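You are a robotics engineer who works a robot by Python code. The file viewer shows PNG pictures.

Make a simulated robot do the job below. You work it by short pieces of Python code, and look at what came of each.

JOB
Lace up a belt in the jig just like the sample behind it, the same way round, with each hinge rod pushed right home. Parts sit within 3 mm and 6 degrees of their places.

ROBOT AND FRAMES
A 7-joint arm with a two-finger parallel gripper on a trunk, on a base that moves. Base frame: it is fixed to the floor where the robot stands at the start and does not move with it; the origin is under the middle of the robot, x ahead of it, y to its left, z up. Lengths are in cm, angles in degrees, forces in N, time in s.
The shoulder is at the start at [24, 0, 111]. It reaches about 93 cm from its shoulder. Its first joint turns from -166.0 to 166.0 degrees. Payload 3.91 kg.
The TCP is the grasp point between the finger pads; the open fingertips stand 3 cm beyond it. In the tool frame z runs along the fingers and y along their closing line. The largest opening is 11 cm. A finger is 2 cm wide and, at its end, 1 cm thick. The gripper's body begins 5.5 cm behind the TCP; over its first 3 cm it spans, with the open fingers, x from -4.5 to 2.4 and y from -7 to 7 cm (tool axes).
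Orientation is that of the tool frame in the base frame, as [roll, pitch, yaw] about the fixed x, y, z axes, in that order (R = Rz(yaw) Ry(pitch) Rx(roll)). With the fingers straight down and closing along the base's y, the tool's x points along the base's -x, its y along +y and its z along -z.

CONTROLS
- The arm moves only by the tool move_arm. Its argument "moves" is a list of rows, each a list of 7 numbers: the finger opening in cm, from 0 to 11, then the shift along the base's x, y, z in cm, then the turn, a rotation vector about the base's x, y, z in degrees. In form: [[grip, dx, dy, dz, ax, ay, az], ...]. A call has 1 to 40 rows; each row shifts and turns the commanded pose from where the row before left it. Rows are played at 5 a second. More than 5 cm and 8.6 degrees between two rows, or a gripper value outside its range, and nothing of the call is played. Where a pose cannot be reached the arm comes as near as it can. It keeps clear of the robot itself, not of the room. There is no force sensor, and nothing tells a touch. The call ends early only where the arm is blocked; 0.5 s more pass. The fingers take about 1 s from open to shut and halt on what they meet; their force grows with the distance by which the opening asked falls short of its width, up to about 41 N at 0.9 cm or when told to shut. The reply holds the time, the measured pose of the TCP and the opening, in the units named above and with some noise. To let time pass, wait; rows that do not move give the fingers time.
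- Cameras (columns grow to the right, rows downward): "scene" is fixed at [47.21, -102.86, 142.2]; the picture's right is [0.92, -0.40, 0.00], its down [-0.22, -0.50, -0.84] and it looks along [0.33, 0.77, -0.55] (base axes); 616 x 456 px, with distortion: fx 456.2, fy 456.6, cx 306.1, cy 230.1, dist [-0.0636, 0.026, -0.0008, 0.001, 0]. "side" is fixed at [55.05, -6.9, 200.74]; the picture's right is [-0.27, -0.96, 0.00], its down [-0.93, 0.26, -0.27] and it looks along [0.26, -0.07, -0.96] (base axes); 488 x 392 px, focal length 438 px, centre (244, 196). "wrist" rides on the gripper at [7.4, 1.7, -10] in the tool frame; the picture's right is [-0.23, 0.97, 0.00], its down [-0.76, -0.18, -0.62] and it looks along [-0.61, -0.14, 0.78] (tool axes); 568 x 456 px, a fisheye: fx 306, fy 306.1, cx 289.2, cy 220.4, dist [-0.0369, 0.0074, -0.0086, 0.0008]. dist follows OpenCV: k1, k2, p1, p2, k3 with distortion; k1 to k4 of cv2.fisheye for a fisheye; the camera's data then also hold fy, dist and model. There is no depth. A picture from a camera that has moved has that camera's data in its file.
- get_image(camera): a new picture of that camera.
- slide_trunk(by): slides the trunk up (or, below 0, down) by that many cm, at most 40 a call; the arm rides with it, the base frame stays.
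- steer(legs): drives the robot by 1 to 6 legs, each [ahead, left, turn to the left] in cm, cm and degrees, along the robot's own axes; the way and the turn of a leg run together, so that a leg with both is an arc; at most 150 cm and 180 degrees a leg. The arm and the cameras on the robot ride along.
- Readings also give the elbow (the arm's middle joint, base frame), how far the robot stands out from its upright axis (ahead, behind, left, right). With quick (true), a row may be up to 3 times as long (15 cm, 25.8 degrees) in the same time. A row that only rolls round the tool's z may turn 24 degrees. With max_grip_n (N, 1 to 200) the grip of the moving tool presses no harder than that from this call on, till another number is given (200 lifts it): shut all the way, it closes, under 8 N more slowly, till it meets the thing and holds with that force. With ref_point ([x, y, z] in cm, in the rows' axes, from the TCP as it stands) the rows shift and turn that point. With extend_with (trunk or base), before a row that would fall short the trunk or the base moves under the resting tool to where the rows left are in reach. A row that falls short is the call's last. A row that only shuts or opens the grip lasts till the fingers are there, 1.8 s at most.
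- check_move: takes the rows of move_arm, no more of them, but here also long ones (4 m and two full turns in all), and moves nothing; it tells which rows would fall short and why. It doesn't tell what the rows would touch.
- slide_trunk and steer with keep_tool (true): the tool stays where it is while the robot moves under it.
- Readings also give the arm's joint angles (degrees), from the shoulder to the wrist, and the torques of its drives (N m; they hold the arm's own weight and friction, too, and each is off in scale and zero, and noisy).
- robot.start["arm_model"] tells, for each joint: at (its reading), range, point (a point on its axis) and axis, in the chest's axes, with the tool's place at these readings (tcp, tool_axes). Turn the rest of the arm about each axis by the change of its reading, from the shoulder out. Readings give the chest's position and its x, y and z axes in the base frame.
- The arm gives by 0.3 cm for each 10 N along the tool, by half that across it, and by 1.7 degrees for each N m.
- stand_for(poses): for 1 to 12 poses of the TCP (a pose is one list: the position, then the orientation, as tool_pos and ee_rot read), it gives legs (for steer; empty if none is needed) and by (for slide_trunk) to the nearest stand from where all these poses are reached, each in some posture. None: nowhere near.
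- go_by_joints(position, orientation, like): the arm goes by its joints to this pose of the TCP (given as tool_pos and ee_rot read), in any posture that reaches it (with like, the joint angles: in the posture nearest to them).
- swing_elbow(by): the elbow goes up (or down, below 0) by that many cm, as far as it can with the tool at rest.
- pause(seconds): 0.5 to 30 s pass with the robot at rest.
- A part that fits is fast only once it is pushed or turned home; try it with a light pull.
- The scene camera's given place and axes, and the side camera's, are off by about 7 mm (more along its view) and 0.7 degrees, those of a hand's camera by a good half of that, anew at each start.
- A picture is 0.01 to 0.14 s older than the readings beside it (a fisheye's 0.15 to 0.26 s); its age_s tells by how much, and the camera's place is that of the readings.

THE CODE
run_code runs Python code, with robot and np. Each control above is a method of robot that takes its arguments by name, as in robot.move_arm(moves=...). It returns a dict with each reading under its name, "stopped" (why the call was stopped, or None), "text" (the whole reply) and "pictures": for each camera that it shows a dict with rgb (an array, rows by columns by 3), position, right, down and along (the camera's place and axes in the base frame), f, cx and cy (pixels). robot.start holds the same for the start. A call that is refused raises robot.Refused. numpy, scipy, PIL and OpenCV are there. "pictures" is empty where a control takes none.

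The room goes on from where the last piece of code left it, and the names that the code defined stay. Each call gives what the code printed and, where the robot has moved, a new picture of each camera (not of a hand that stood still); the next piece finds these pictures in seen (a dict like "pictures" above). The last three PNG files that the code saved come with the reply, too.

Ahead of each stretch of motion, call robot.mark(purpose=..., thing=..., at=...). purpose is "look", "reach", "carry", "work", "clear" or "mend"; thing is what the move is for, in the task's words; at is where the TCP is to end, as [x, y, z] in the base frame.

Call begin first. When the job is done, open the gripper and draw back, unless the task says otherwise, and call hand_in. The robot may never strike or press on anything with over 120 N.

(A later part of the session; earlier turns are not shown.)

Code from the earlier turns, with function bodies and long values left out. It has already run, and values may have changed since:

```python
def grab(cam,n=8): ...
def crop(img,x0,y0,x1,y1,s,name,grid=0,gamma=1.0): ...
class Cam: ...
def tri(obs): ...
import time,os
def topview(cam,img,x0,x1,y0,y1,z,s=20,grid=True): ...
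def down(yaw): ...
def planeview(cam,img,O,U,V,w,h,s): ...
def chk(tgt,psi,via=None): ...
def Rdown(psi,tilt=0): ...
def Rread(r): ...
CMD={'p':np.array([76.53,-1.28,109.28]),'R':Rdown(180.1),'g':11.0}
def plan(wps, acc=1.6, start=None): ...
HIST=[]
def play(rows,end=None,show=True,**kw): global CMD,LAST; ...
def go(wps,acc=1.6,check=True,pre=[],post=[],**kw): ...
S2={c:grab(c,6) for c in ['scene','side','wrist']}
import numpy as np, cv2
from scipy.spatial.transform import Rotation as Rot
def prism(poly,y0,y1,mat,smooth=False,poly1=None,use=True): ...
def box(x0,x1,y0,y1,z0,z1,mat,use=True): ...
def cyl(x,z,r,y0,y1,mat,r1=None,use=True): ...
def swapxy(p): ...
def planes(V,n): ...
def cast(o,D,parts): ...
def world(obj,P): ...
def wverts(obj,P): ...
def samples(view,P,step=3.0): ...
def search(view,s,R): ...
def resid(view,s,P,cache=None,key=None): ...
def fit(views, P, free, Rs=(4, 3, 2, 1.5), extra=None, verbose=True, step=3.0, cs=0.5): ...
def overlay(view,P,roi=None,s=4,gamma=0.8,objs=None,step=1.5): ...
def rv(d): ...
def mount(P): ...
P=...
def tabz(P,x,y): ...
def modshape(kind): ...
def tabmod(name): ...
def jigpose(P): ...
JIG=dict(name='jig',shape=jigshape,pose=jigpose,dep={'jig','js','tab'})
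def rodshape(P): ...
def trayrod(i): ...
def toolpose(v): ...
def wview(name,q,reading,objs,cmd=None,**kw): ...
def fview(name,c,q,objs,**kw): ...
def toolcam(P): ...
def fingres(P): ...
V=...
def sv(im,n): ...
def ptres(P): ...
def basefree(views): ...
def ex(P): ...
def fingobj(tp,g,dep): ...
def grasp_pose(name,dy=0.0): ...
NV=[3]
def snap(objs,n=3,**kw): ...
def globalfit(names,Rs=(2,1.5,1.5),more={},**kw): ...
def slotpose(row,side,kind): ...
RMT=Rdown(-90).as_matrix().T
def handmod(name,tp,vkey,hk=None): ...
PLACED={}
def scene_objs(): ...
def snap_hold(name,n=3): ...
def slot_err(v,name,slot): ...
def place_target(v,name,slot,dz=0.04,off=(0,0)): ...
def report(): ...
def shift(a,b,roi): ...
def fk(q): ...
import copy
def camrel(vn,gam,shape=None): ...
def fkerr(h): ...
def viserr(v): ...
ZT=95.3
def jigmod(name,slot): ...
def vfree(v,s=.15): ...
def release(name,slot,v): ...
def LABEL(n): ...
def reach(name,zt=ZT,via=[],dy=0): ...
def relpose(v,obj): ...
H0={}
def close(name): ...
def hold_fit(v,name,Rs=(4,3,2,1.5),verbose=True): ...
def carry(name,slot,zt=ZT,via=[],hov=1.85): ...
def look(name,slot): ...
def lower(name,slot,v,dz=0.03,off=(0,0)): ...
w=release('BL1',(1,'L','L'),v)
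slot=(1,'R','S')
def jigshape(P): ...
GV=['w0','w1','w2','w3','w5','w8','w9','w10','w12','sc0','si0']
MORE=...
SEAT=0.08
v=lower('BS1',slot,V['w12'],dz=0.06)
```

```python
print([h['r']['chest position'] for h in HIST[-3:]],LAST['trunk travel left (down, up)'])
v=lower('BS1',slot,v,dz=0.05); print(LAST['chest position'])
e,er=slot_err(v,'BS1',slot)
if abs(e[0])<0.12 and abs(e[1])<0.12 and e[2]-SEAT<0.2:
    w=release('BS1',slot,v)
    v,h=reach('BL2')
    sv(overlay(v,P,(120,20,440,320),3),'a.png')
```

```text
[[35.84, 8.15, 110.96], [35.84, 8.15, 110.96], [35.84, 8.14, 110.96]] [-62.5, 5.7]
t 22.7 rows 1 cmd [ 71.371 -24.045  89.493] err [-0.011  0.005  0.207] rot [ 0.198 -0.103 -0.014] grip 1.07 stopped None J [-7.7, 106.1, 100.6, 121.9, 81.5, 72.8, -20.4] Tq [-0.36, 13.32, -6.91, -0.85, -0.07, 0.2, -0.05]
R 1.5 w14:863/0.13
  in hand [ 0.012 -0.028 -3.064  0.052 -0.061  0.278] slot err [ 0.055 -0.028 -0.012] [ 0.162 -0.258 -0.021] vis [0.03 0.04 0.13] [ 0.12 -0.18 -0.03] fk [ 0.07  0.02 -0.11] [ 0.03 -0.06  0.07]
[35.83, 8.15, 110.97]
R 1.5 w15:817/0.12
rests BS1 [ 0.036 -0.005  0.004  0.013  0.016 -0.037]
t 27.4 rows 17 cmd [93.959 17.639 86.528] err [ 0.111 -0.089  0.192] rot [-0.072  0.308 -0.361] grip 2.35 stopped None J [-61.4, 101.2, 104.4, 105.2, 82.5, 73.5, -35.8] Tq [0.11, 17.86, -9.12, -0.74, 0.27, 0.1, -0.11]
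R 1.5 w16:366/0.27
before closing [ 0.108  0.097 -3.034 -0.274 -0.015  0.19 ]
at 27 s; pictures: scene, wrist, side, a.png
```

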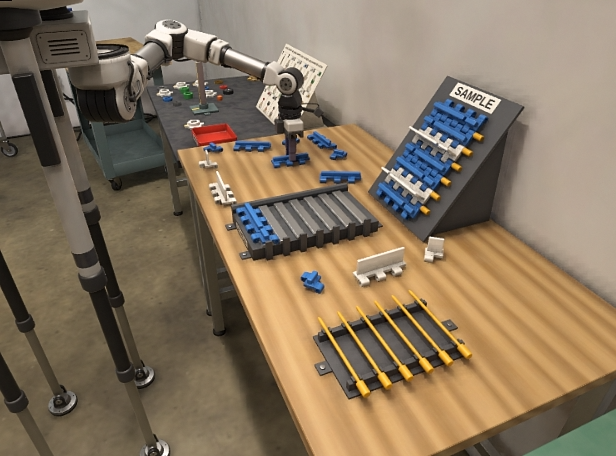

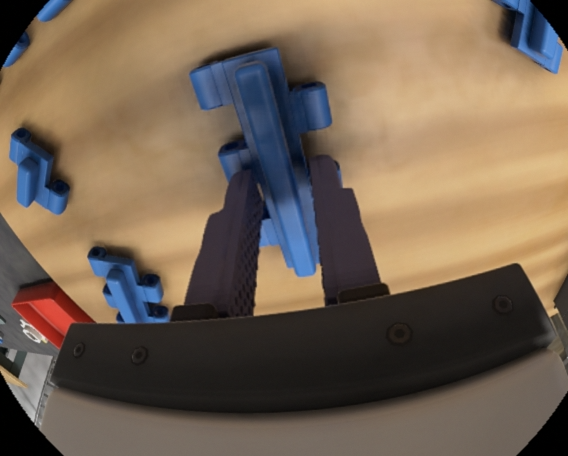

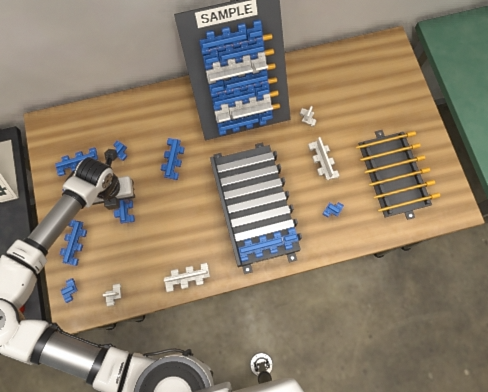

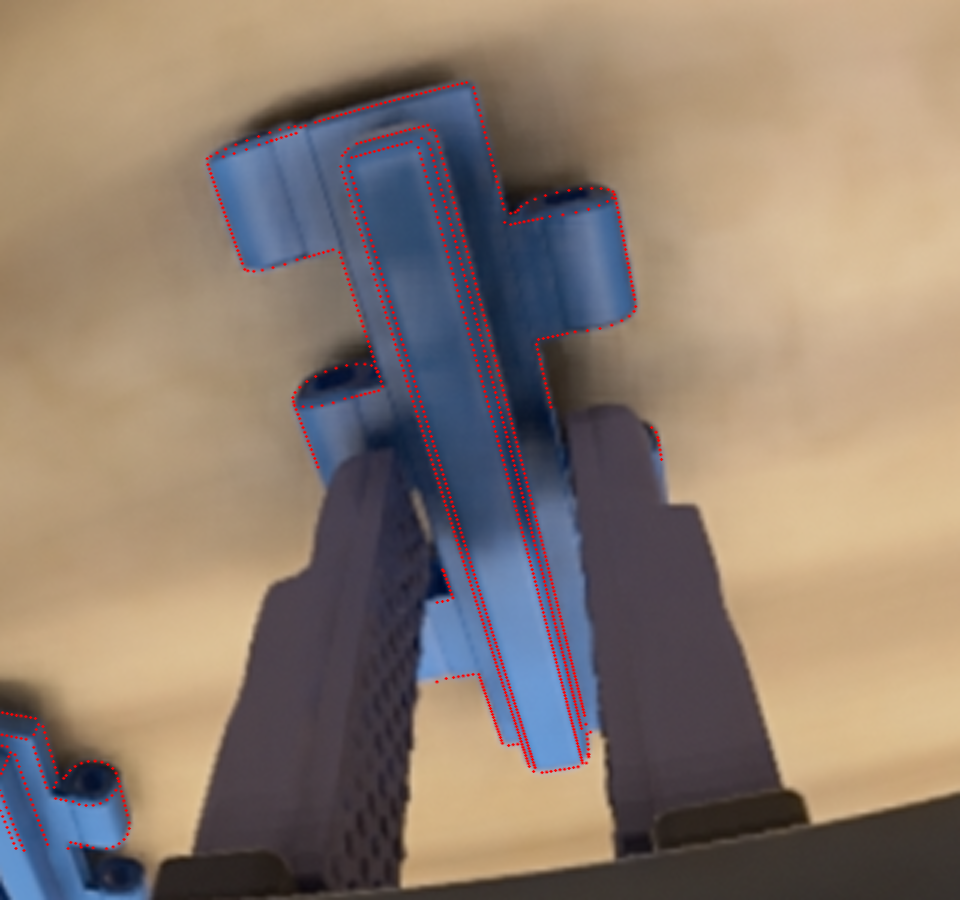

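```python
def fkpose(r):
    tcp,Rt,J,_=fk(r['joint angles']); A=np.array(r['chest axes']).T; u,_,vt=np.linalg.svd(A); A=u@vt
    return np.array(r['chest position'])+A@tcp,A@Rt
for h in HIST:
    p,R=fkpose(h['r']); r=h['r']
    print(r['clock'],'fk-cmd',(p-h['cmd']['p']).round(2),'read-fk',(np.array(r['tool_pos'])-p).round(2),np.degrees((Rread(r)*Rot.from_matrix(R).inv()).as_rotvec()).round(2),r['chest position'],r['chest axes'][0])
w=V['w13']; keep=copy.deepcopy(P)
print(w['p0']-w['cmd']['p'],P['v_w13'])
for z0 in (-0.3,-0.15,0,0.15):
    Q=copy.deepcopy(P); Q['v_w13']=np.array([0,0,z0,0,0,0.]); fit([w],Q,vfree(w),Rs=(4,3,2,1.5,1.5,1.5)); print(z0,w['tp'](Q)[1]-w['cmd']['p'],Q['v_w13'])
sv(overlay(w,P,(0,60,440,330),4,0.7),'a.png')
```

```text
5.4 fk-cmd [ 0.12 -0.12  0.09] read-fk [-0.06 -0.01 -0.11] [-0.02  0.03  0.04] [35.87, 8.12, 110.72] [1.0, 0.0017, 0.0]
7.1 fk-cmd [0.03 0.16 0.07] read-fk [-0.16  0.03 -0.  ] [-0.03 -0.03  0.1 ] [35.87, 8.12, 110.72] [1.0, 0.0017, 0.0]
7.9 fk-cmd [0.03 0.17 0.06] read-fk [-0.15  0.03 -0.02] [-0.03 -0.03  0.1 ] [35.87, 8.13, 110.71] [1.0, 0.0017, 0.0]
10.6 fk-cmd [0.09 0.19 0.03] read-fk [-0.02 -0.05 -0.05] [ 0.03 -0.13 -0.05] [35.88, 8.12, 110.72] [1.0, 0.0017, 0.0]
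12.1 fk-cmd [ 0.15 -0.    0.05] read-fk [-0.18 -0.04  0.02] [ 0.05 -0.06  0.09] [35.88, 8.13, 110.72] [1.0, 0.0017, 0.0]
12.6 fk-cmd [ 0.21 -0.04  0.03] read-fk [-0.12  0.02  0.03] [-0.01 -0.06  0.06] [35.89, 8.13, 110.71] [1.0, 0.0017, -0.0002]
13.0 fk-cmd [ 0.18 -0.06  0.15] read-fk [-0.04  0.06  0.09] [0.03 0.03 0.16] [35.87, 8.12, 110.73] [1.0, 0.0016, 0.0001]
13.8 fk-cmd [0.18 0.07 0.08] read-fk [-0.02 -0.03  0.12] [ 0.05 -0.04 -0.05] [35.86, 8.14, 110.72] [1.0, 0.0017, 0.0001]
16.7 fk-cmd [0.11 0.04 0.19] read-fk [ 0.05 -0.07  0.03] [-0.08 -0.07  0.05] [35.84, 8.15, 110.96] [1.0, 0.0017, 0.0001]
17.5 fk-cmd [0.15 0.03 0.18] read-fk [ 0.01 -0.05  0.  ] [-0.04  0.06  0.08] [35.84, 8.15, 110.96] [1.0, 0.0017, 0.0]
21.0 fk-cmd [0.06 0.03 0.  ] read-fk [-0.15  0.01 -0.  ] [ 0.1  -0.08 -0.03] [35.84, 8.15, 110.96] [1.0, 0.0017, 0.0]
22.1 fk-cmd [0.11 0.04 0.03] read-fk [-0.1  -0.21  0.13] [ 0.11  0.08 -0.06] [35.84, 8.14, 110.96] [1.0, 0.0017, 0.0]
22.7 fk-cmd [0.11 0.06 0.17] read-fk [-0.12 -0.06  0.04] [ 0.17 -0.03 -0.08] [35.83, 8.15, 110.97] [1.0, 0.0017, 0.0002]
23.4 fk-cmd [0.09 0.02 0.09] read-fk [-0.1  -0.    0.06] [ 0.2  -0.    0.02] [35.84, 8.15, 110.96] [1.0, 0.0017, 0.0]
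27.4 fk-cmd [ 0.02 -0.18  0.03] read-fk [0.09 0.09 0.17] [-0.09  0.14 -0.13] [35.75, 8.05, 110.8] [1.0, 0.0017, 0.0]
[-0.018 -0.035  0.114] [ 0.002  0.092  0.083 -0.064 -0.164 -0.01 ]
R 1.5 w13:891/0.15
R 1.5 w13:891/0.14
R 1.5 w13:890/0.14
-0.3 [-0.017  0.057  0.197] [ 0.002  0.092  0.083 -0.063 -0.165 -0.01 ]
R 1.5 w13:890/0.14
R 1.5 w13:891/0.15
R 1.5 w13:890/0.15
-0.15 [-0.017  0.057  0.196] [ 0.001  0.092  0.083 -0.065 -0.167 -0.01 ]
R 1.5 w13:890/0.14
R 1.5 w13:890/0.15
R 1.5 w13:890/0.15
0 [-0.017  0.057  0.196] [ 0.002  0.092  0.083 -0.063 -0.166 -0.01 ]
R 1.5 w13:890/0.14
R 1.5 w13:890/0.15
R 1.5 w13:890/0.15
0.15 [-0.017  0.057  0.197] [ 0.001  0.092  0.083 -0.064 -0.165 -0.01 ]
at 27 s; pictures: a.png
```

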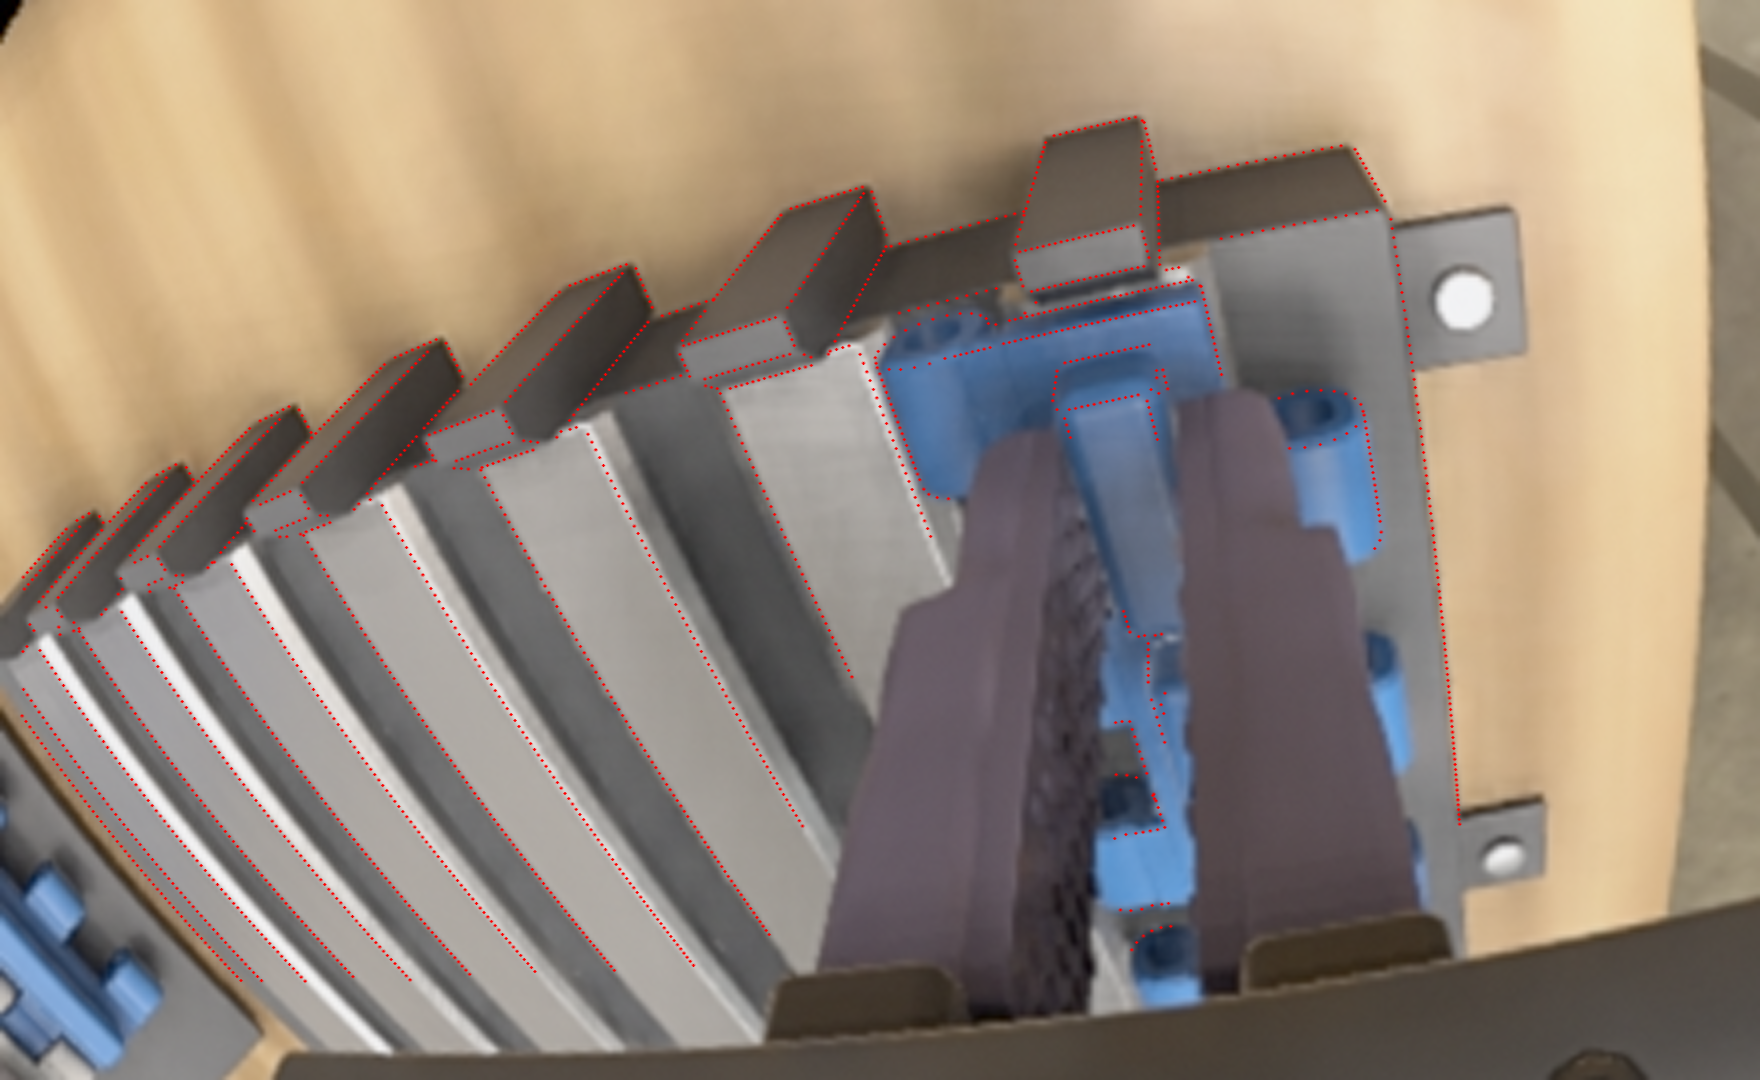

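```python
al=S2['wrist']['all']; print([p['age_s'] for p in al])
for p in al: print(shift(al[-1]['rgb'].astype(np.float32),p['rgb'].astype(np.float32),(220,40,335,150)),end=' ')
q=grab('wrist',3); print([p['age_s'] for p in q['all']])
print(shift(V['w16']['img'],q['avg'],(180,35,335,145)),shift(V['w16']['img'],seen['wrist']['rgb'].astype(np.float32),(180,35,335,145)))
print(shift(V['w3']['img'],V['w4']['img'],(70,160,180,245)),shift(V['w10']['img'],V['w11']['img'],(0,70,105,175)))
```

```text
[0.179, 0.179, 0.179, 0.179, 0.179, 0.179]
[-0. -0.] [ 0. -0.] [ 0. -0.] [-0.  0.] [0.01 0.  ] [-0. -0.] [0.168, 0.168, 0.168]
[0. 0.] [ 0. -0.]
[0.04 0.07] [ 0.67 -0.41]
at 27 s; pictures: none, as the robot has not moved
```

```python
_go=go
def gos(wps,n=3,**kw):
    g=[w['g'] for w in wps if 'g' in w]; g=g[-1] if g else CMD['g']
    return go(wps,post=[[g,0,0,0,0,0,0]]*n,**kw)
def snap(objs,n=3,**kw):
    nm='w%d'%NV[0]; NV[0]+=1
    v=wview(nm,grab('wrist',n),LAST,objs,cmd=dict(CMD),**kw); V[nm]=v
    p,R=fkpose(LAST); v['fk']=(p,R); v['read']={k:x for k,x in LAST.items() if k!='pictures'}
    v['p0']=0.5*(v['p0']+p-FKOFF); v['R0']=Rot.concatenate([Rot.from_matrix(v['R0']),Rot.from_matrix(R)]).mean().as_matrix()
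    return v
FKOFF=np.array([0.06,0,-0.02])
def fkerr(h):
    p,R=fkpose(h['r']); return (p-FKOFF-h['cmd']['p']).round(2),np.degrees((Rot.from_matrix(R)*h['cmd']['R'].inv()).as_rotvec()).round(2)
def carry(name,slot,zt=ZT,via=[],hov=1.85):
    Rs_,ts=slotpose(*slot); h=P['h_'+name]; Rp=Rdown(P['jig'][3]-90-h[5]); tgt=ts+[0,0,SEAT]-Rp.as_matrix()@RMT@h[:3]; p=CMD['p']
    robot.mark(purpose='carry',thing=LABEL(name),at=[float(x) for x in tgt])
    gos([dict(p=[p[0],p[1],zt-0.8],r=3)]+via+[dict(p=[tgt[0],tgt[1],zt],R=Rp,r=1.8),dict(p=tgt+[0,0,hov],v=1.3)])
    return look(name,slot)
def lower(name,slot,v,dz=0.07,off=(0,0)):
    tp_,tR=place_target(v,name,slot,dz=SEAT+dz,off=off); d=CMD['p'][2]-tp_[2]
    if d>1: gos([dict(p=tp_+[0,0,d-0.35],R=tR,r=0.2,v=0.7),dict(p=tp_,v=0.6)],acc=0.8)
    else: gos([dict(p=tp_,R=tR)],check=False)
    return look(name,slot)
def good(name,slot,v,tol=0.11):
    e,er=slot_err(v,name,slot); return abs(e[0])<0.13 and abs(e[1])<tol and e[2]-SEAT<0.22 and abs(er[2])<0.8
vg=close('BL2'); slot=(3,'L','L')
v=carry('BL2',slot)
e,er=slot_err(v,'BL2',slot)
if np.abs(e[:2]).max()<0.35 and v['med']<0.3:
    v=lower('BL2',slot,v)
sv(overlay(v,P,(0,0,568,330),3),'a.png')
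```

```text
R 1.5 w17:363/0.29
grip 1.06 in hand [ 0.016  0.048 -3.035 -0.275 -0.012  0.174]
t 32.4 rows 21 cmd [ 79.454 -16.15   91.459] err [-0.034  0.03   0.051] rot [-0.402 -0.094 -0.008] grip 1.06 stopped None J [-24.5, 103.3, 95.8, 121.4, 81.6, 77.8, -4.3] Tq [0.37, 15.0, -8.7, -0.69, 0.06, 0.13, -0.05]
R 1.5 w18:1525/0.19
  in hand [ 0.006  0.045 -3.037 -0.325 -0.032  0.071] slot err [0.039 0.053 1.851] [-0.74  -0.159 -0.044] vis [0.04 0.08 0.  ] [-0.41 -0.1   0.06] fk [-0.09 -0.05 -0.03] [-0.45 -0.08 -0.08]
t 33.9 rows 7 cmd [ 79.413 -16.241  89.678] err [ 0.007 -0.099 -0.038] rot [-0.142 -0.1    0.191] grip 1.06 stopped None J [-23.1, 102.3, 98.3, 120.8, 83.4, 77.3, -5.1] Tq [0.12, 15.01, -8.32, -0.46, 0.11, 0.18, -0.1]
R 1.5 w19:1566/0.19
  in hand [ 0.01   0.049 -3.033 -0.296 -0.04   0.069] slot err [ 0.002 -0.079  0.053] [ 0.287 -0.098 -0.002] vis [ 0.04 -0.02 -0.02] [-0.15 -0.04  0.1 ] fk [-0.07 -0.08 -0.09] [-0.13  0.01  0.06]
at 34 s; pictures: scene, wrist, side, a.png
```

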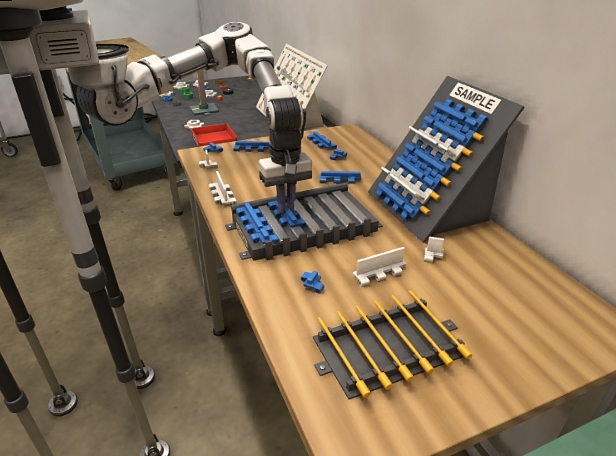

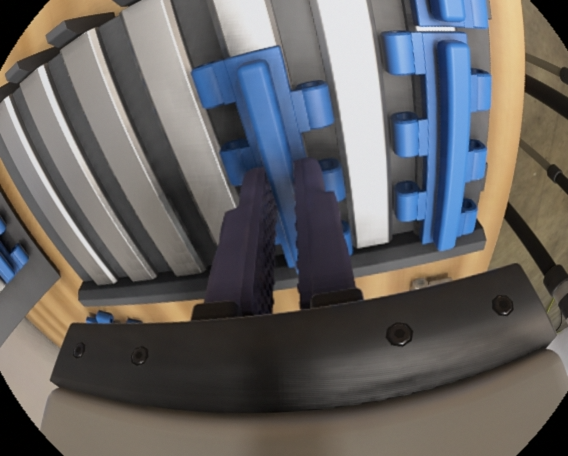

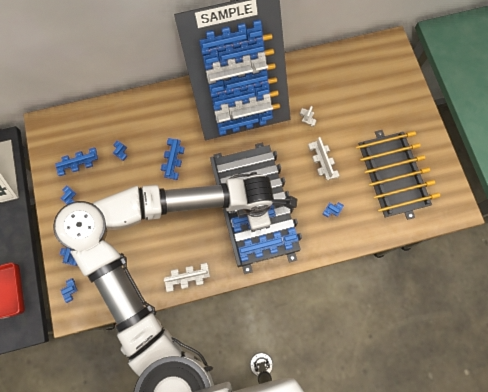

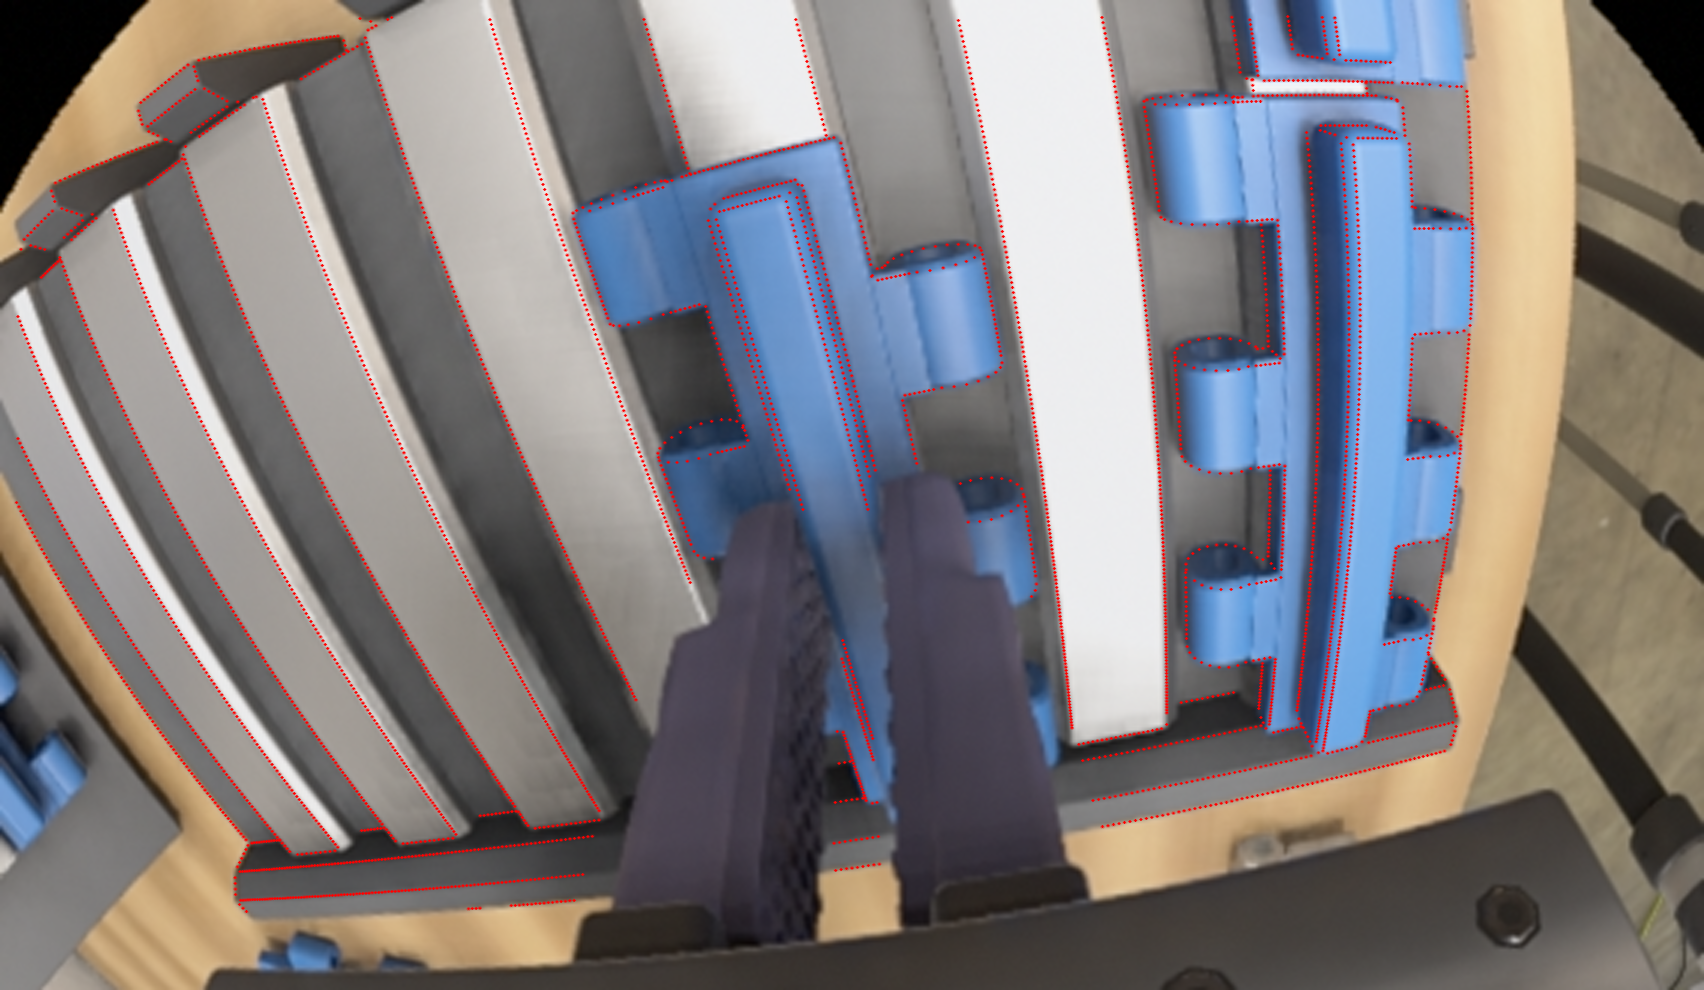

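```python
def place_target(v,name,slot,dz=0.04,off=(0,0)):
    Rm,tm=v['objs'][0]['pose'](P); Rs_,ts=slotpose(*slot); e,er=slot_err(v,name,slot)
    lim=(0.9,0.35) if name[1]=='L' else (2,0.9)
    a=np.array([-er[0] if abs(er[0])>lim[0] else 0,0,-er[2] if abs(er[2])>lim[1] else 0]); dR=Rot.from_rotvec(np.radians(Rs_@a))
    Rt,tt=v['tp'](P); new=ts+Rs_@np.array([off[0],off[1],dz])+dR.apply(tt-tm)
    return CMD['p']+(new-tt),dR*CMD['R']
def fetch(name,slot,off=(0,0),rkw={},ckw={}):
    v,h=reach(name,**rkw); hz=-2.96 if name[0]=='B' else -4.34
    assert abs(h[0])<0.4 and abs(h[1])<0.4 and abs(h[2]-hz)<0.25 and abs(h[5])<3 and v['med']<0.5,'grasp off'
    close(name); gw=LAST['gripper_width']; assert (0.9<gw<1.2 if name[0]=='B' else 0.2<gw<0.7),'grip'
    v=carry(name,slot,**ckw); e,er=slot_err(v,name,slot)
    assert np.abs(e[:2]).max()<0.35 and v['med']<0.3 and np.abs(er).max()<2,'hover off'
    return lower(name,slot,v,off=off)
w=release('BL2',slot,v)
slot=(3,'R','S'); v=fetch('BS5',slot,off=(0,-0.02))
print(good('BS5',slot,v)); sv(overlay(v,P,(0,0,568,330),3),'a.png')
```

```text
R 1.5 w20:1497/0.19
rests BL2 [ 0.009 -0.068  0.004 -0.253 -0.2   -0.038]
t 37.8 rows 12 cmd [ 76.388 -38.263  86.523] err [-0.058  0.013 -0.053] rot [ 0.291  0.125 -0.057] grip 2.39 stopped None J [12.4, 94.6, 100.4, 90.1, 85.2, 79.8, 36.7] Tq [0.71, 19.65, -9.57, -0.31, 0.06, 0.19, -0.04]
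R 1.5 w21:399/0.34
before closing [ 0.105 -0.01  -2.853 -0.074 -0.282  0.363]
R 1.5 w22:418/0.39
grip 1.06 in hand [ 0.017 -0.021 -2.871 -0.073 -0.274  0.221]
t 41.9 rows 16 cmd [ 79.353 -24.08   91.293] err [-0.083  0.01   0.157] rot [ 0.102  0.098 -0.361] grip 1.06 stopped None J [-10.9, 102.0, 97.2, 111.1, 81.0, 79.1, -7.3] Tq [0.25, 16.01, -9.07, -1.1, 0.18, 0.11, -0.12]
R 1.5 w23:1089/0.17
  in hand [ 0.016 -0.022 -2.868 -0.078 -0.276  0.214] slot err [-0.088  0.013  1.997] [-0.083 -0.219 -0.26 ] vis [-0.08  0.01  0.14] [ 0.01  0.08 -0.25] fk [-0.22 -0.02  0.12] [ 0.04  0.22 -0.23]
t 43.4 rows 7 cmd [ 79.44  -24.114  89.366] err [-0.02   0.004  0.174] rot [ 0.207  0.397 -0.06 ] grip 1.06 stopped None J [-10.5, 100.7, 99.1, 110.6, 82.7, 78.0, -7.2] Tq [-0.24, 15.89, -8.41, -1.57, 0.6, -0.07, -0.09]
R 1.5 w24:1045/0.16
  in hand [ 0.012 -0.019 -2.868 -0.071 -0.275  0.225] slot err [0.071 0.049 0.222] [ 0.062 -0.075 -0.206] vis [0.   0.07 0.3 ] [ 0.15  0.22 -0.21] fk [-0.05  0.04  0.27] [ 0.2   0.26 -0.2 ]
False
at 43 s; pictures: scene, wrist, side, a.png
```

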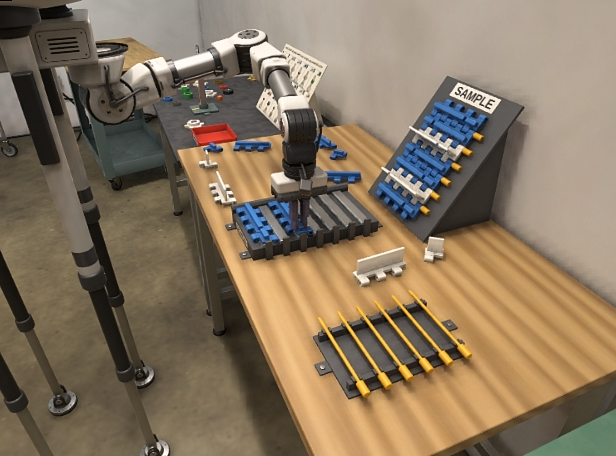

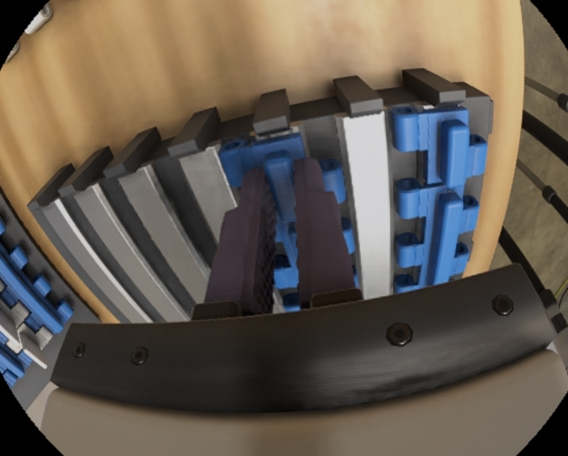

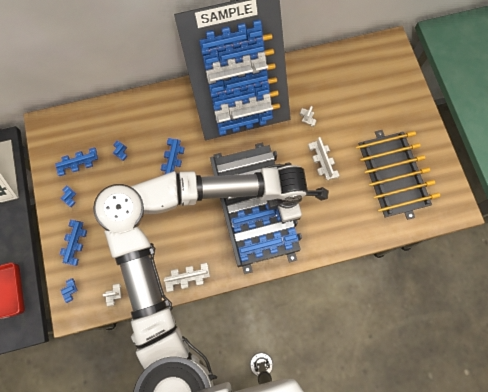

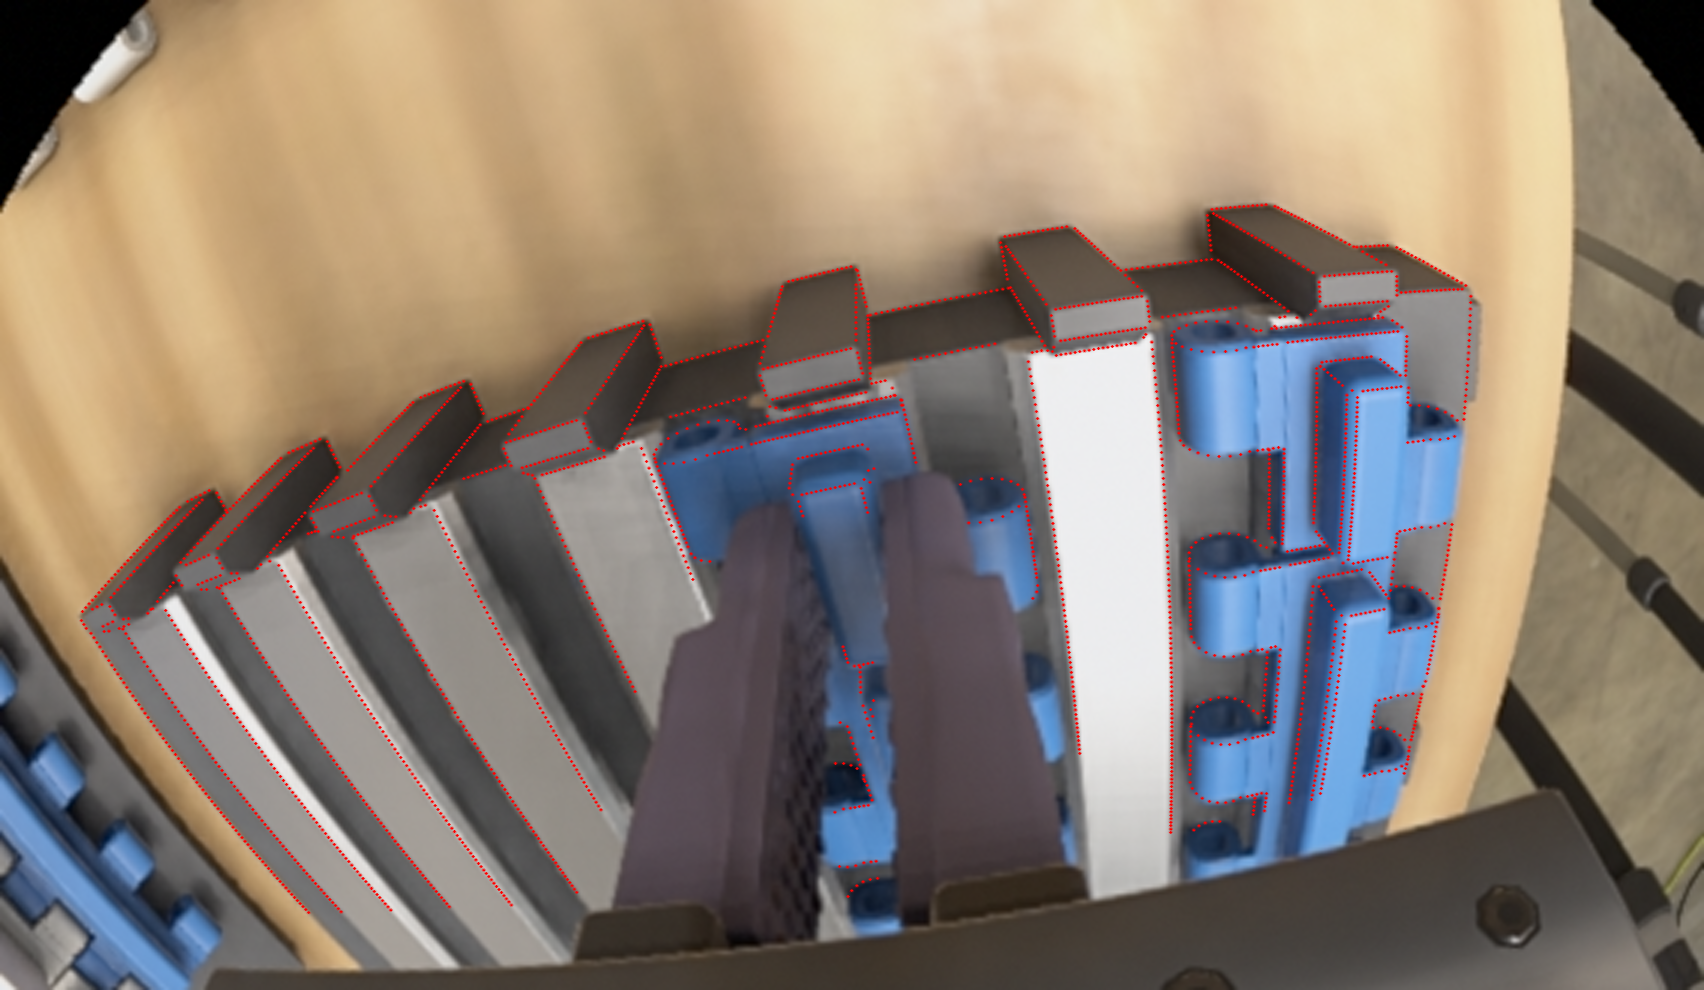

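```python
v=lower('BS5',slot,v,dz=0.12,off=(0,0.0))
w=release('BS5',slot,v)
print({k:P['j_'+k].round(2) for k in PLACED})
```

```text
t 44.3 rows 4 cmd [ 79.368 -24.162  89.264] err [0.082 0.072 0.176] rot [ 0.004  0.2   -0.161] grip 1.06 stopped None J [-10.6, 100.6, 99.2, 110.8, 83.0, 77.7, -7.4] Tq [-0.46, 16.5, -8.86, -1.32, 0.44, 0.18, -0.05]
R 1.5 w25:1017/0.16
  in hand [ 0.013 -0.017 -2.867 -0.07  -0.276  0.232] slot err [0.029 0.035 0.02 ] [-0.098 -0.148 -0.192] vis [0.03 0.11 0.2 ] [-0.01  0.15 -0.2 ] fk [0.01 0.07 0.22] [-0.02  0.17 -0.14]
R 1.5 w26:978/0.16
rests BS5 [ 0.025  0.027  0.01  -0.013 -0.049 -0.19 ]
{'BL1': array([-0.1 ,  0.11,  0.  ,  0.  ,  0.  ,  0.27]), 'BS1': array([0.01, 0.05, 0.  , 0.01, 0.02, 0.01]), 'BL2': array([-0.01, -0.07,  0.  , -0.25, -0.2 , -0.1 ]), 'BS5': array([ 0.03,  0.03,  0.01, -0.01, -0.05, -0.19])}
at 45 s; pictures: scene, wrist, side
```

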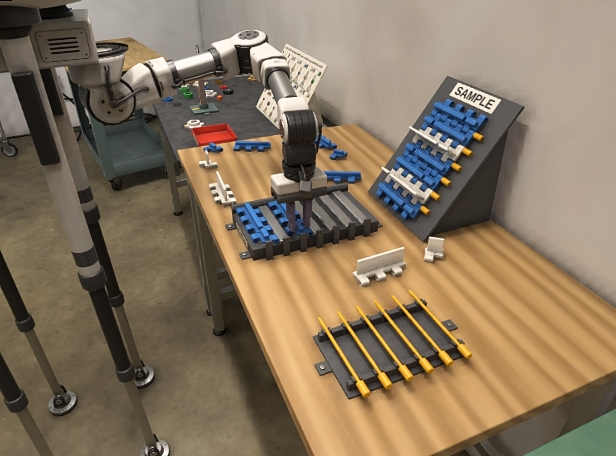

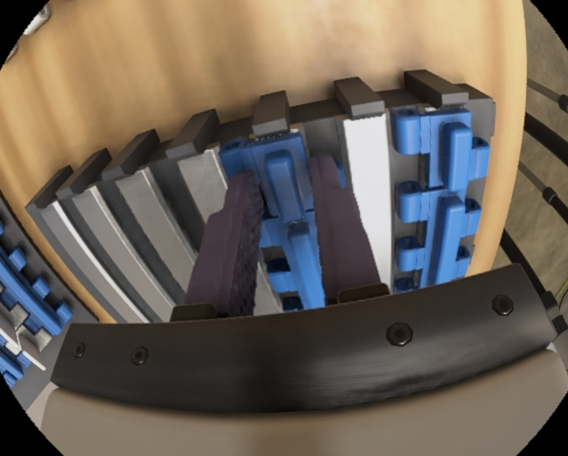

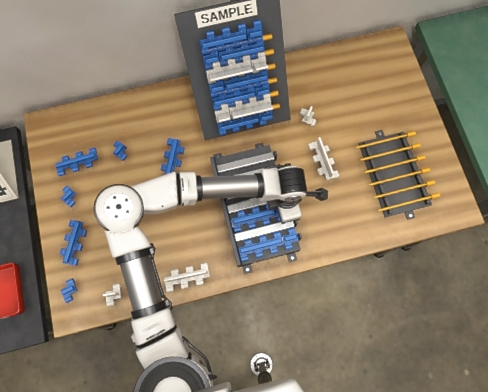

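```python
def seatfree(z=.1): return {'j_'+k:(np.zeros(6),[.1,.15,z,.2,.2,.3]) for k in PLACED}
GV=['w0','w1','w2','w3','w5','w9','w15','w18','w20','w23','w26','sc0','si0']
MORE={'jc':(None,.1),'h_BL1':(None,[.1,.3,.3,1,1,1]),'js':(None,[.2,0,.2,.2,0]+[.2]*9),'ms':(None,[.1,.1,.1,.1,.1,.1,0,0,0])}
for k in ['BL2','BS5']: MORE['h_'+k]=(H0[k],[.04,.05,.05,.4,.3,.4])
MORE.update(seatfree())
for n in ['w0','w1','w2','w3','w5','w9','w15','sc0','si0']: V[n]['skip']=['BS1x']
# the modules that were gripped since have moved a little: leave their table poses to the early views
t=time.time(); sd=globalfit(GV,(2.5,1.5,1.5),MORE); print(time.time()-t)
for k in ['mount','fing','tab','jig','ms','mb','js','jc']+['j_'+k for k in PLACED]: print(k,P[k])
for n in GV:
    if V[n].get('cmd'): print(n,*viserr(V[n]),P['v_'+n].round(2))
sv(overlay(V['w26'],P,(300,50,520,310),6,0.7),'a.png')
```

```text
R 1.5 w0:671/0.23 w1:1098/0.20 w2:474/0.22 w3:402/0.19 w5:923/0.14 w9:877/0.16 w15:618/0.14 w18:1081/0.17 w20:1089/0.17 w23:824/0.15 w26:754/0.14 sc0:613/0.14 si0:635/0.22
R 1.5 w0:668/0.22 w1:1131/0.20 w2:480/0.22 w3:406/0.21 w5:981/0.14 w9:930/0.15 w15:621/0.14 w18:1156/0.16 w20:1136/0.17 w23:828/0.16 w26:751/0.14 sc0:614/0.14 si0:631/0.22
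9.082879543304443
mount [-0.496 -0.07   0.292 -0.477 -0.031 -0.568]
fing [0.974 2.032 0.051]
tab [82.844 -0.043 -0.004]
jig [ 83.416 -18.201  85.784  -0.746]
ms [0.697 0.869 1.132 0.639 0.002 0.119 0.    2.    2.   ]
mb [0.555 1.8   0.511]
js [ 0.959  1.35   0.714  7.983  4.    15.466 -7.958  8.062  9.376  1.782 -8.038 -8.969  0.684  1.822]
jc [0.46  0.439 0.683 0.462 0.692]
j_BL1 [-0.035  0.079  0.02  -0.125  0.062  0.179]
j_BS1 [-0.014  0.053  0.026  0.018  0.05   0.048]
j_BL2 [ 0.004 -0.065 -0.007 -0.028 -0.009 -0.022]
j_BS5 [ 0.016  0.001  0.01  -0.001 -0.001  0.003]
w2 [-0.   -0.18  0.16] [-0.01  0.25 -0.31] [-0.03 -0.04  0.12  0.01  0.01  0.04]
w3 [-0.05  0.15  0.02] [0.03 0.16 0.13] [ 0.04 -0.03 -0.01  0.03  0.02 -0.06]
w5 [-0.03  0.16 -0.03] [ 0.05 -0.05 -0.15] [-0.05 -0.01 -0.04  0.01  0.03  0.03]
w9 [ 0.11 -0.03  0.1 ] [ 0.02 -0.21  0.02] [-0.01 -0.06 -0.01 -0.03 -0.01  0.05]
w15 [-0.02  0.06  0.04] [ 0.12 -0.09  0.01] [ 0.01  0.   -0.03 -0.01  0.   -0.03]
w18 [ 0.01  0.04 -0.01] [-0.4  -0.09  0.04] [ 0.09  0.06 -0.01  0.02 -0.01  0.07]
w20 [ 0.01 -0.05 -0.04] [-0.11 -0.03  0.08] [ 0.03 -0.   -0.01 -0.01  0.02 -0.02]
w23 [-0.11 -0.03  0.13] [ 0.05  0.13 -0.25] [ 0.05 -0.02 -0.01 -0.02 -0.04 -0.  ]
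w26 [0.02 0.07 0.11] [ 0.03  0.17 -0.15] [-0.02 -0.02 -0.01 -0.   -0.   -0.08]
at 45 s; pictures: a.png
```

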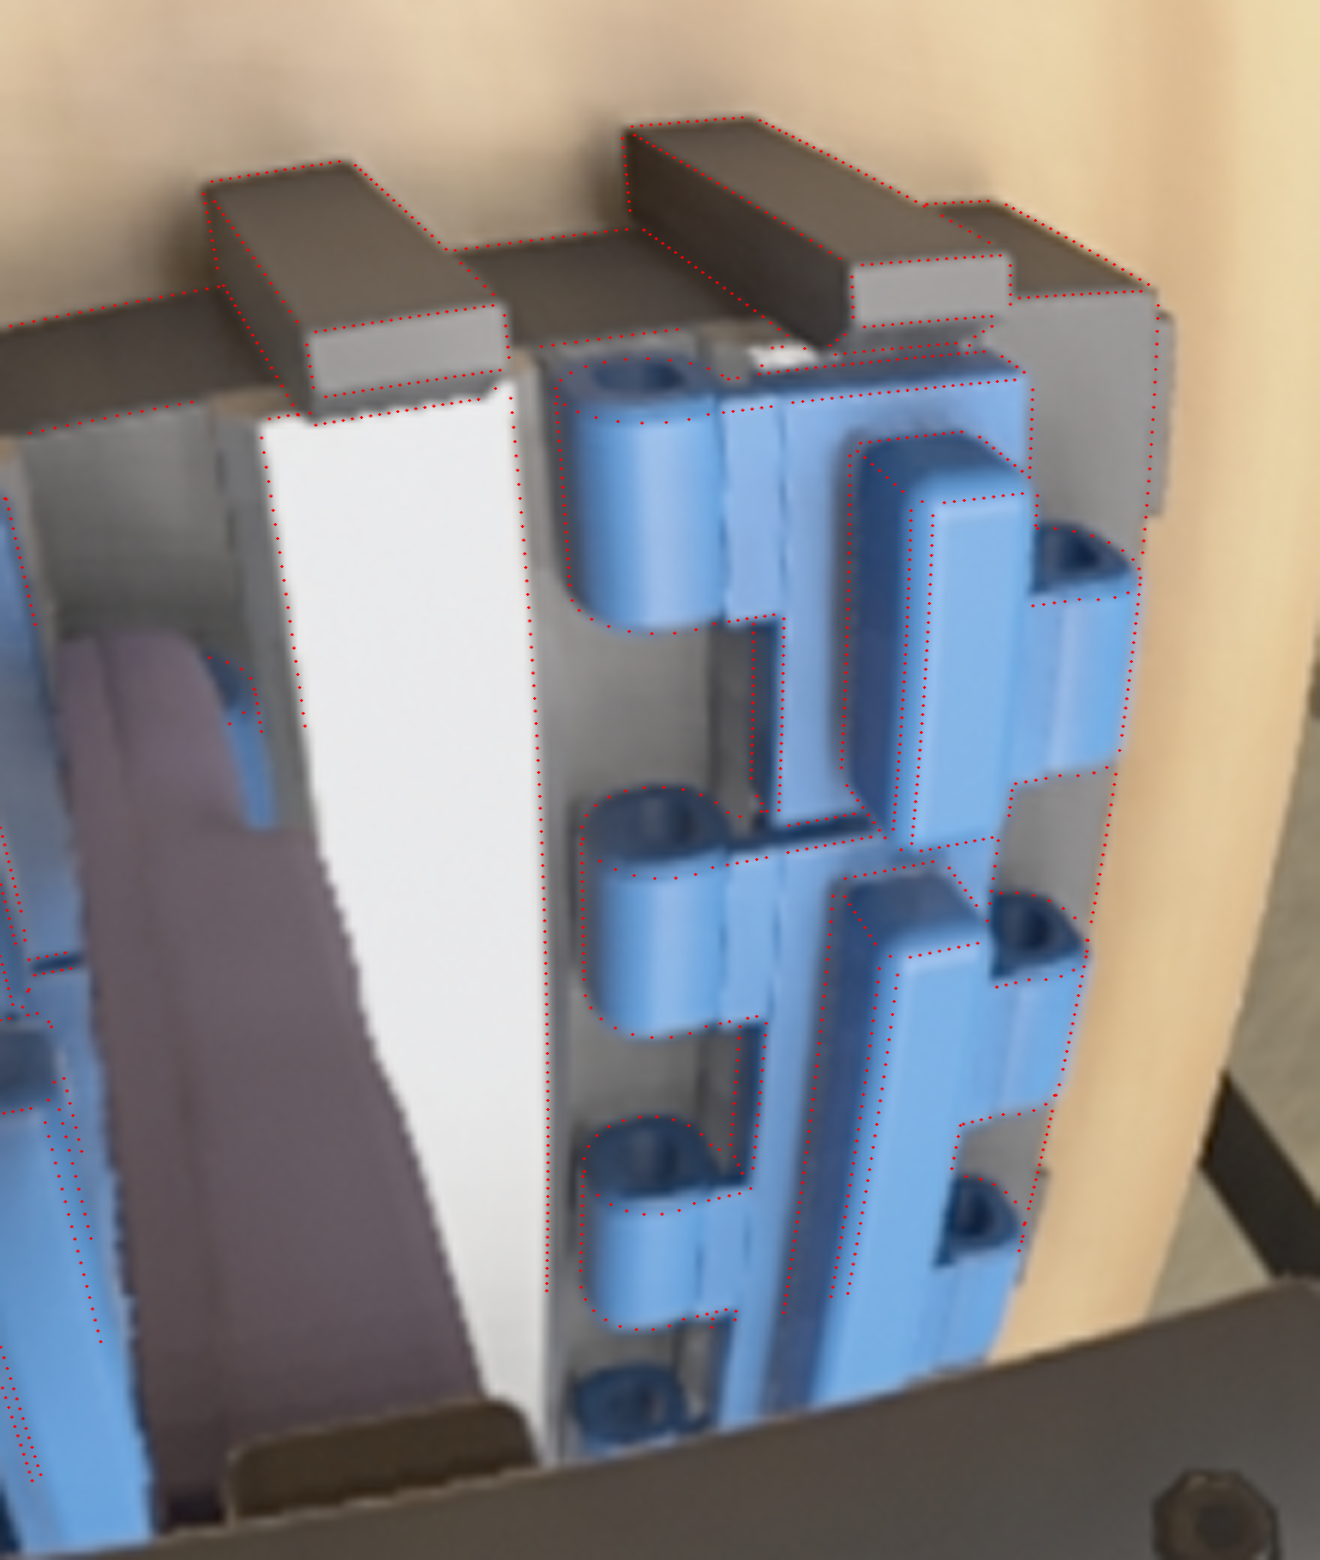

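```python
SEAT=0.09
for k in PLACED: P['j_'+k][2:5]=0
def hold_fit(v,name,Rs=(4,3,2,1.5),verbose=True):
    fr=vfree(v); fr['h_'+name]=(H0[name],[.04,.05,.03,.4,.3,.4])
    return fit([v],P,fr,Rs=Rs,verbose=verbose)
def release(name,slot,v,g=2.4):
    e,er=slot_err(v,name,slot); P['j_'+name]=np.array([e[0]/2,e[1],0,0,0,er[2]/2])
    robot.mark(purpose='clear',thing=LABEL(name),at=[float(x) for x in CMD['p']])
    play([[g,0,0,0,0,0,0]],show=False); PLACED[name]=jigmod(name,slot)
    w=snap(scene_objs()); fr=vfree(w); fr['j_'+name]=(None,[.05,.1,.1,1,1,.5])
    fit([w],P,fr,Rs=(3,2,1.5)); d=P['j_'+name].copy(); print('rests',name,d)
    assert abs(d[2])<0.12 and abs(d[1])<0.16 and np.abs(d[3:]).max()<1.5,'not seated'
    P['j_'+name][2:5]=0; return w
slot=(4,'L','S'); v=fetch('BS4',slot,off=(0,-0.03))
print(good('BS4',slot,v)); sv(overlay(v,P,(0,0,568,330),3),'a.png')
```

```text
t 49.3 rows 19 cmd [74.031 35.867 86.495] err [-0.131  0.053 -0.035] rot [ 0.058 -0.294 -0.056] grip 2.37 stopped None J [-105.9, 95.7, 99.5, 124.5, 90.8, 78.8, 60.8] Tq [0.49, 13.79, -8.26, -0.22, 0.15, 0.02, -0.07]
R 1.5 w27:248/0.31
before closing [ 0.011 -0.068 -2.859 -0.003  0.267  1.043]
R 1.5 w28:252/0.28
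grip 1.07 in hand [ 0.017 -0.096 -2.829 -0.007  0.261  0.364]
t 54.4 rows 21 cmd [ 83.479 -12.092  91.249] err [0.191 0.132 0.031] rot [-0.002 -0.1    0.009] grip 1.07 stopped None J [-30.5, 103.8, 97.0, 118.4, 80.9, 77.4, 5.1] Tq [0.06, 15.54, -8.79, -1.33, 0.16, 0.12, -0.09]
R 1.5 w29:1369/0.22
  in hand [ 0.009 -0.098 -2.826 -0.016  0.256  0.36 ] slot err [0.176 0.047 1.846] [0.052 0.4   0.054] vis [ 0.19  0.04 -0.01] [0.07 0.17 0.06] fk [0.15 0.1  0.04] [-0.04  0.05  0.06]
t 55.9 rows 7 cmd [ 83.301 -12.167  89.473] err [0.199 0.047 0.017] rot [-0.106 -0.298  0.11 ] grip 1.07 stopped None J [-29.9, 102.6, 99.2, 118.9, 83.4, 75.9, 3.9] Tq [1.29, 14.22, -8.48, 0.21, -0.43, 0.15, -0.02]
R 1.5 w30:1399/0.23
  in hand [ 0.014 -0.086 -2.826 -0.013  0.261  0.357] slot err [ 0.006 -0.    -0.004] [-0.038  0.068  0.127] vis [ 0.18  0.07 -0.08] [-0.03 -0.17  0.13] fk [ 0.1   0.06 -0.08] [-0.08 -0.23  0.11]
True
at 56 s; pictures: scene, wrist, side, a.png
```

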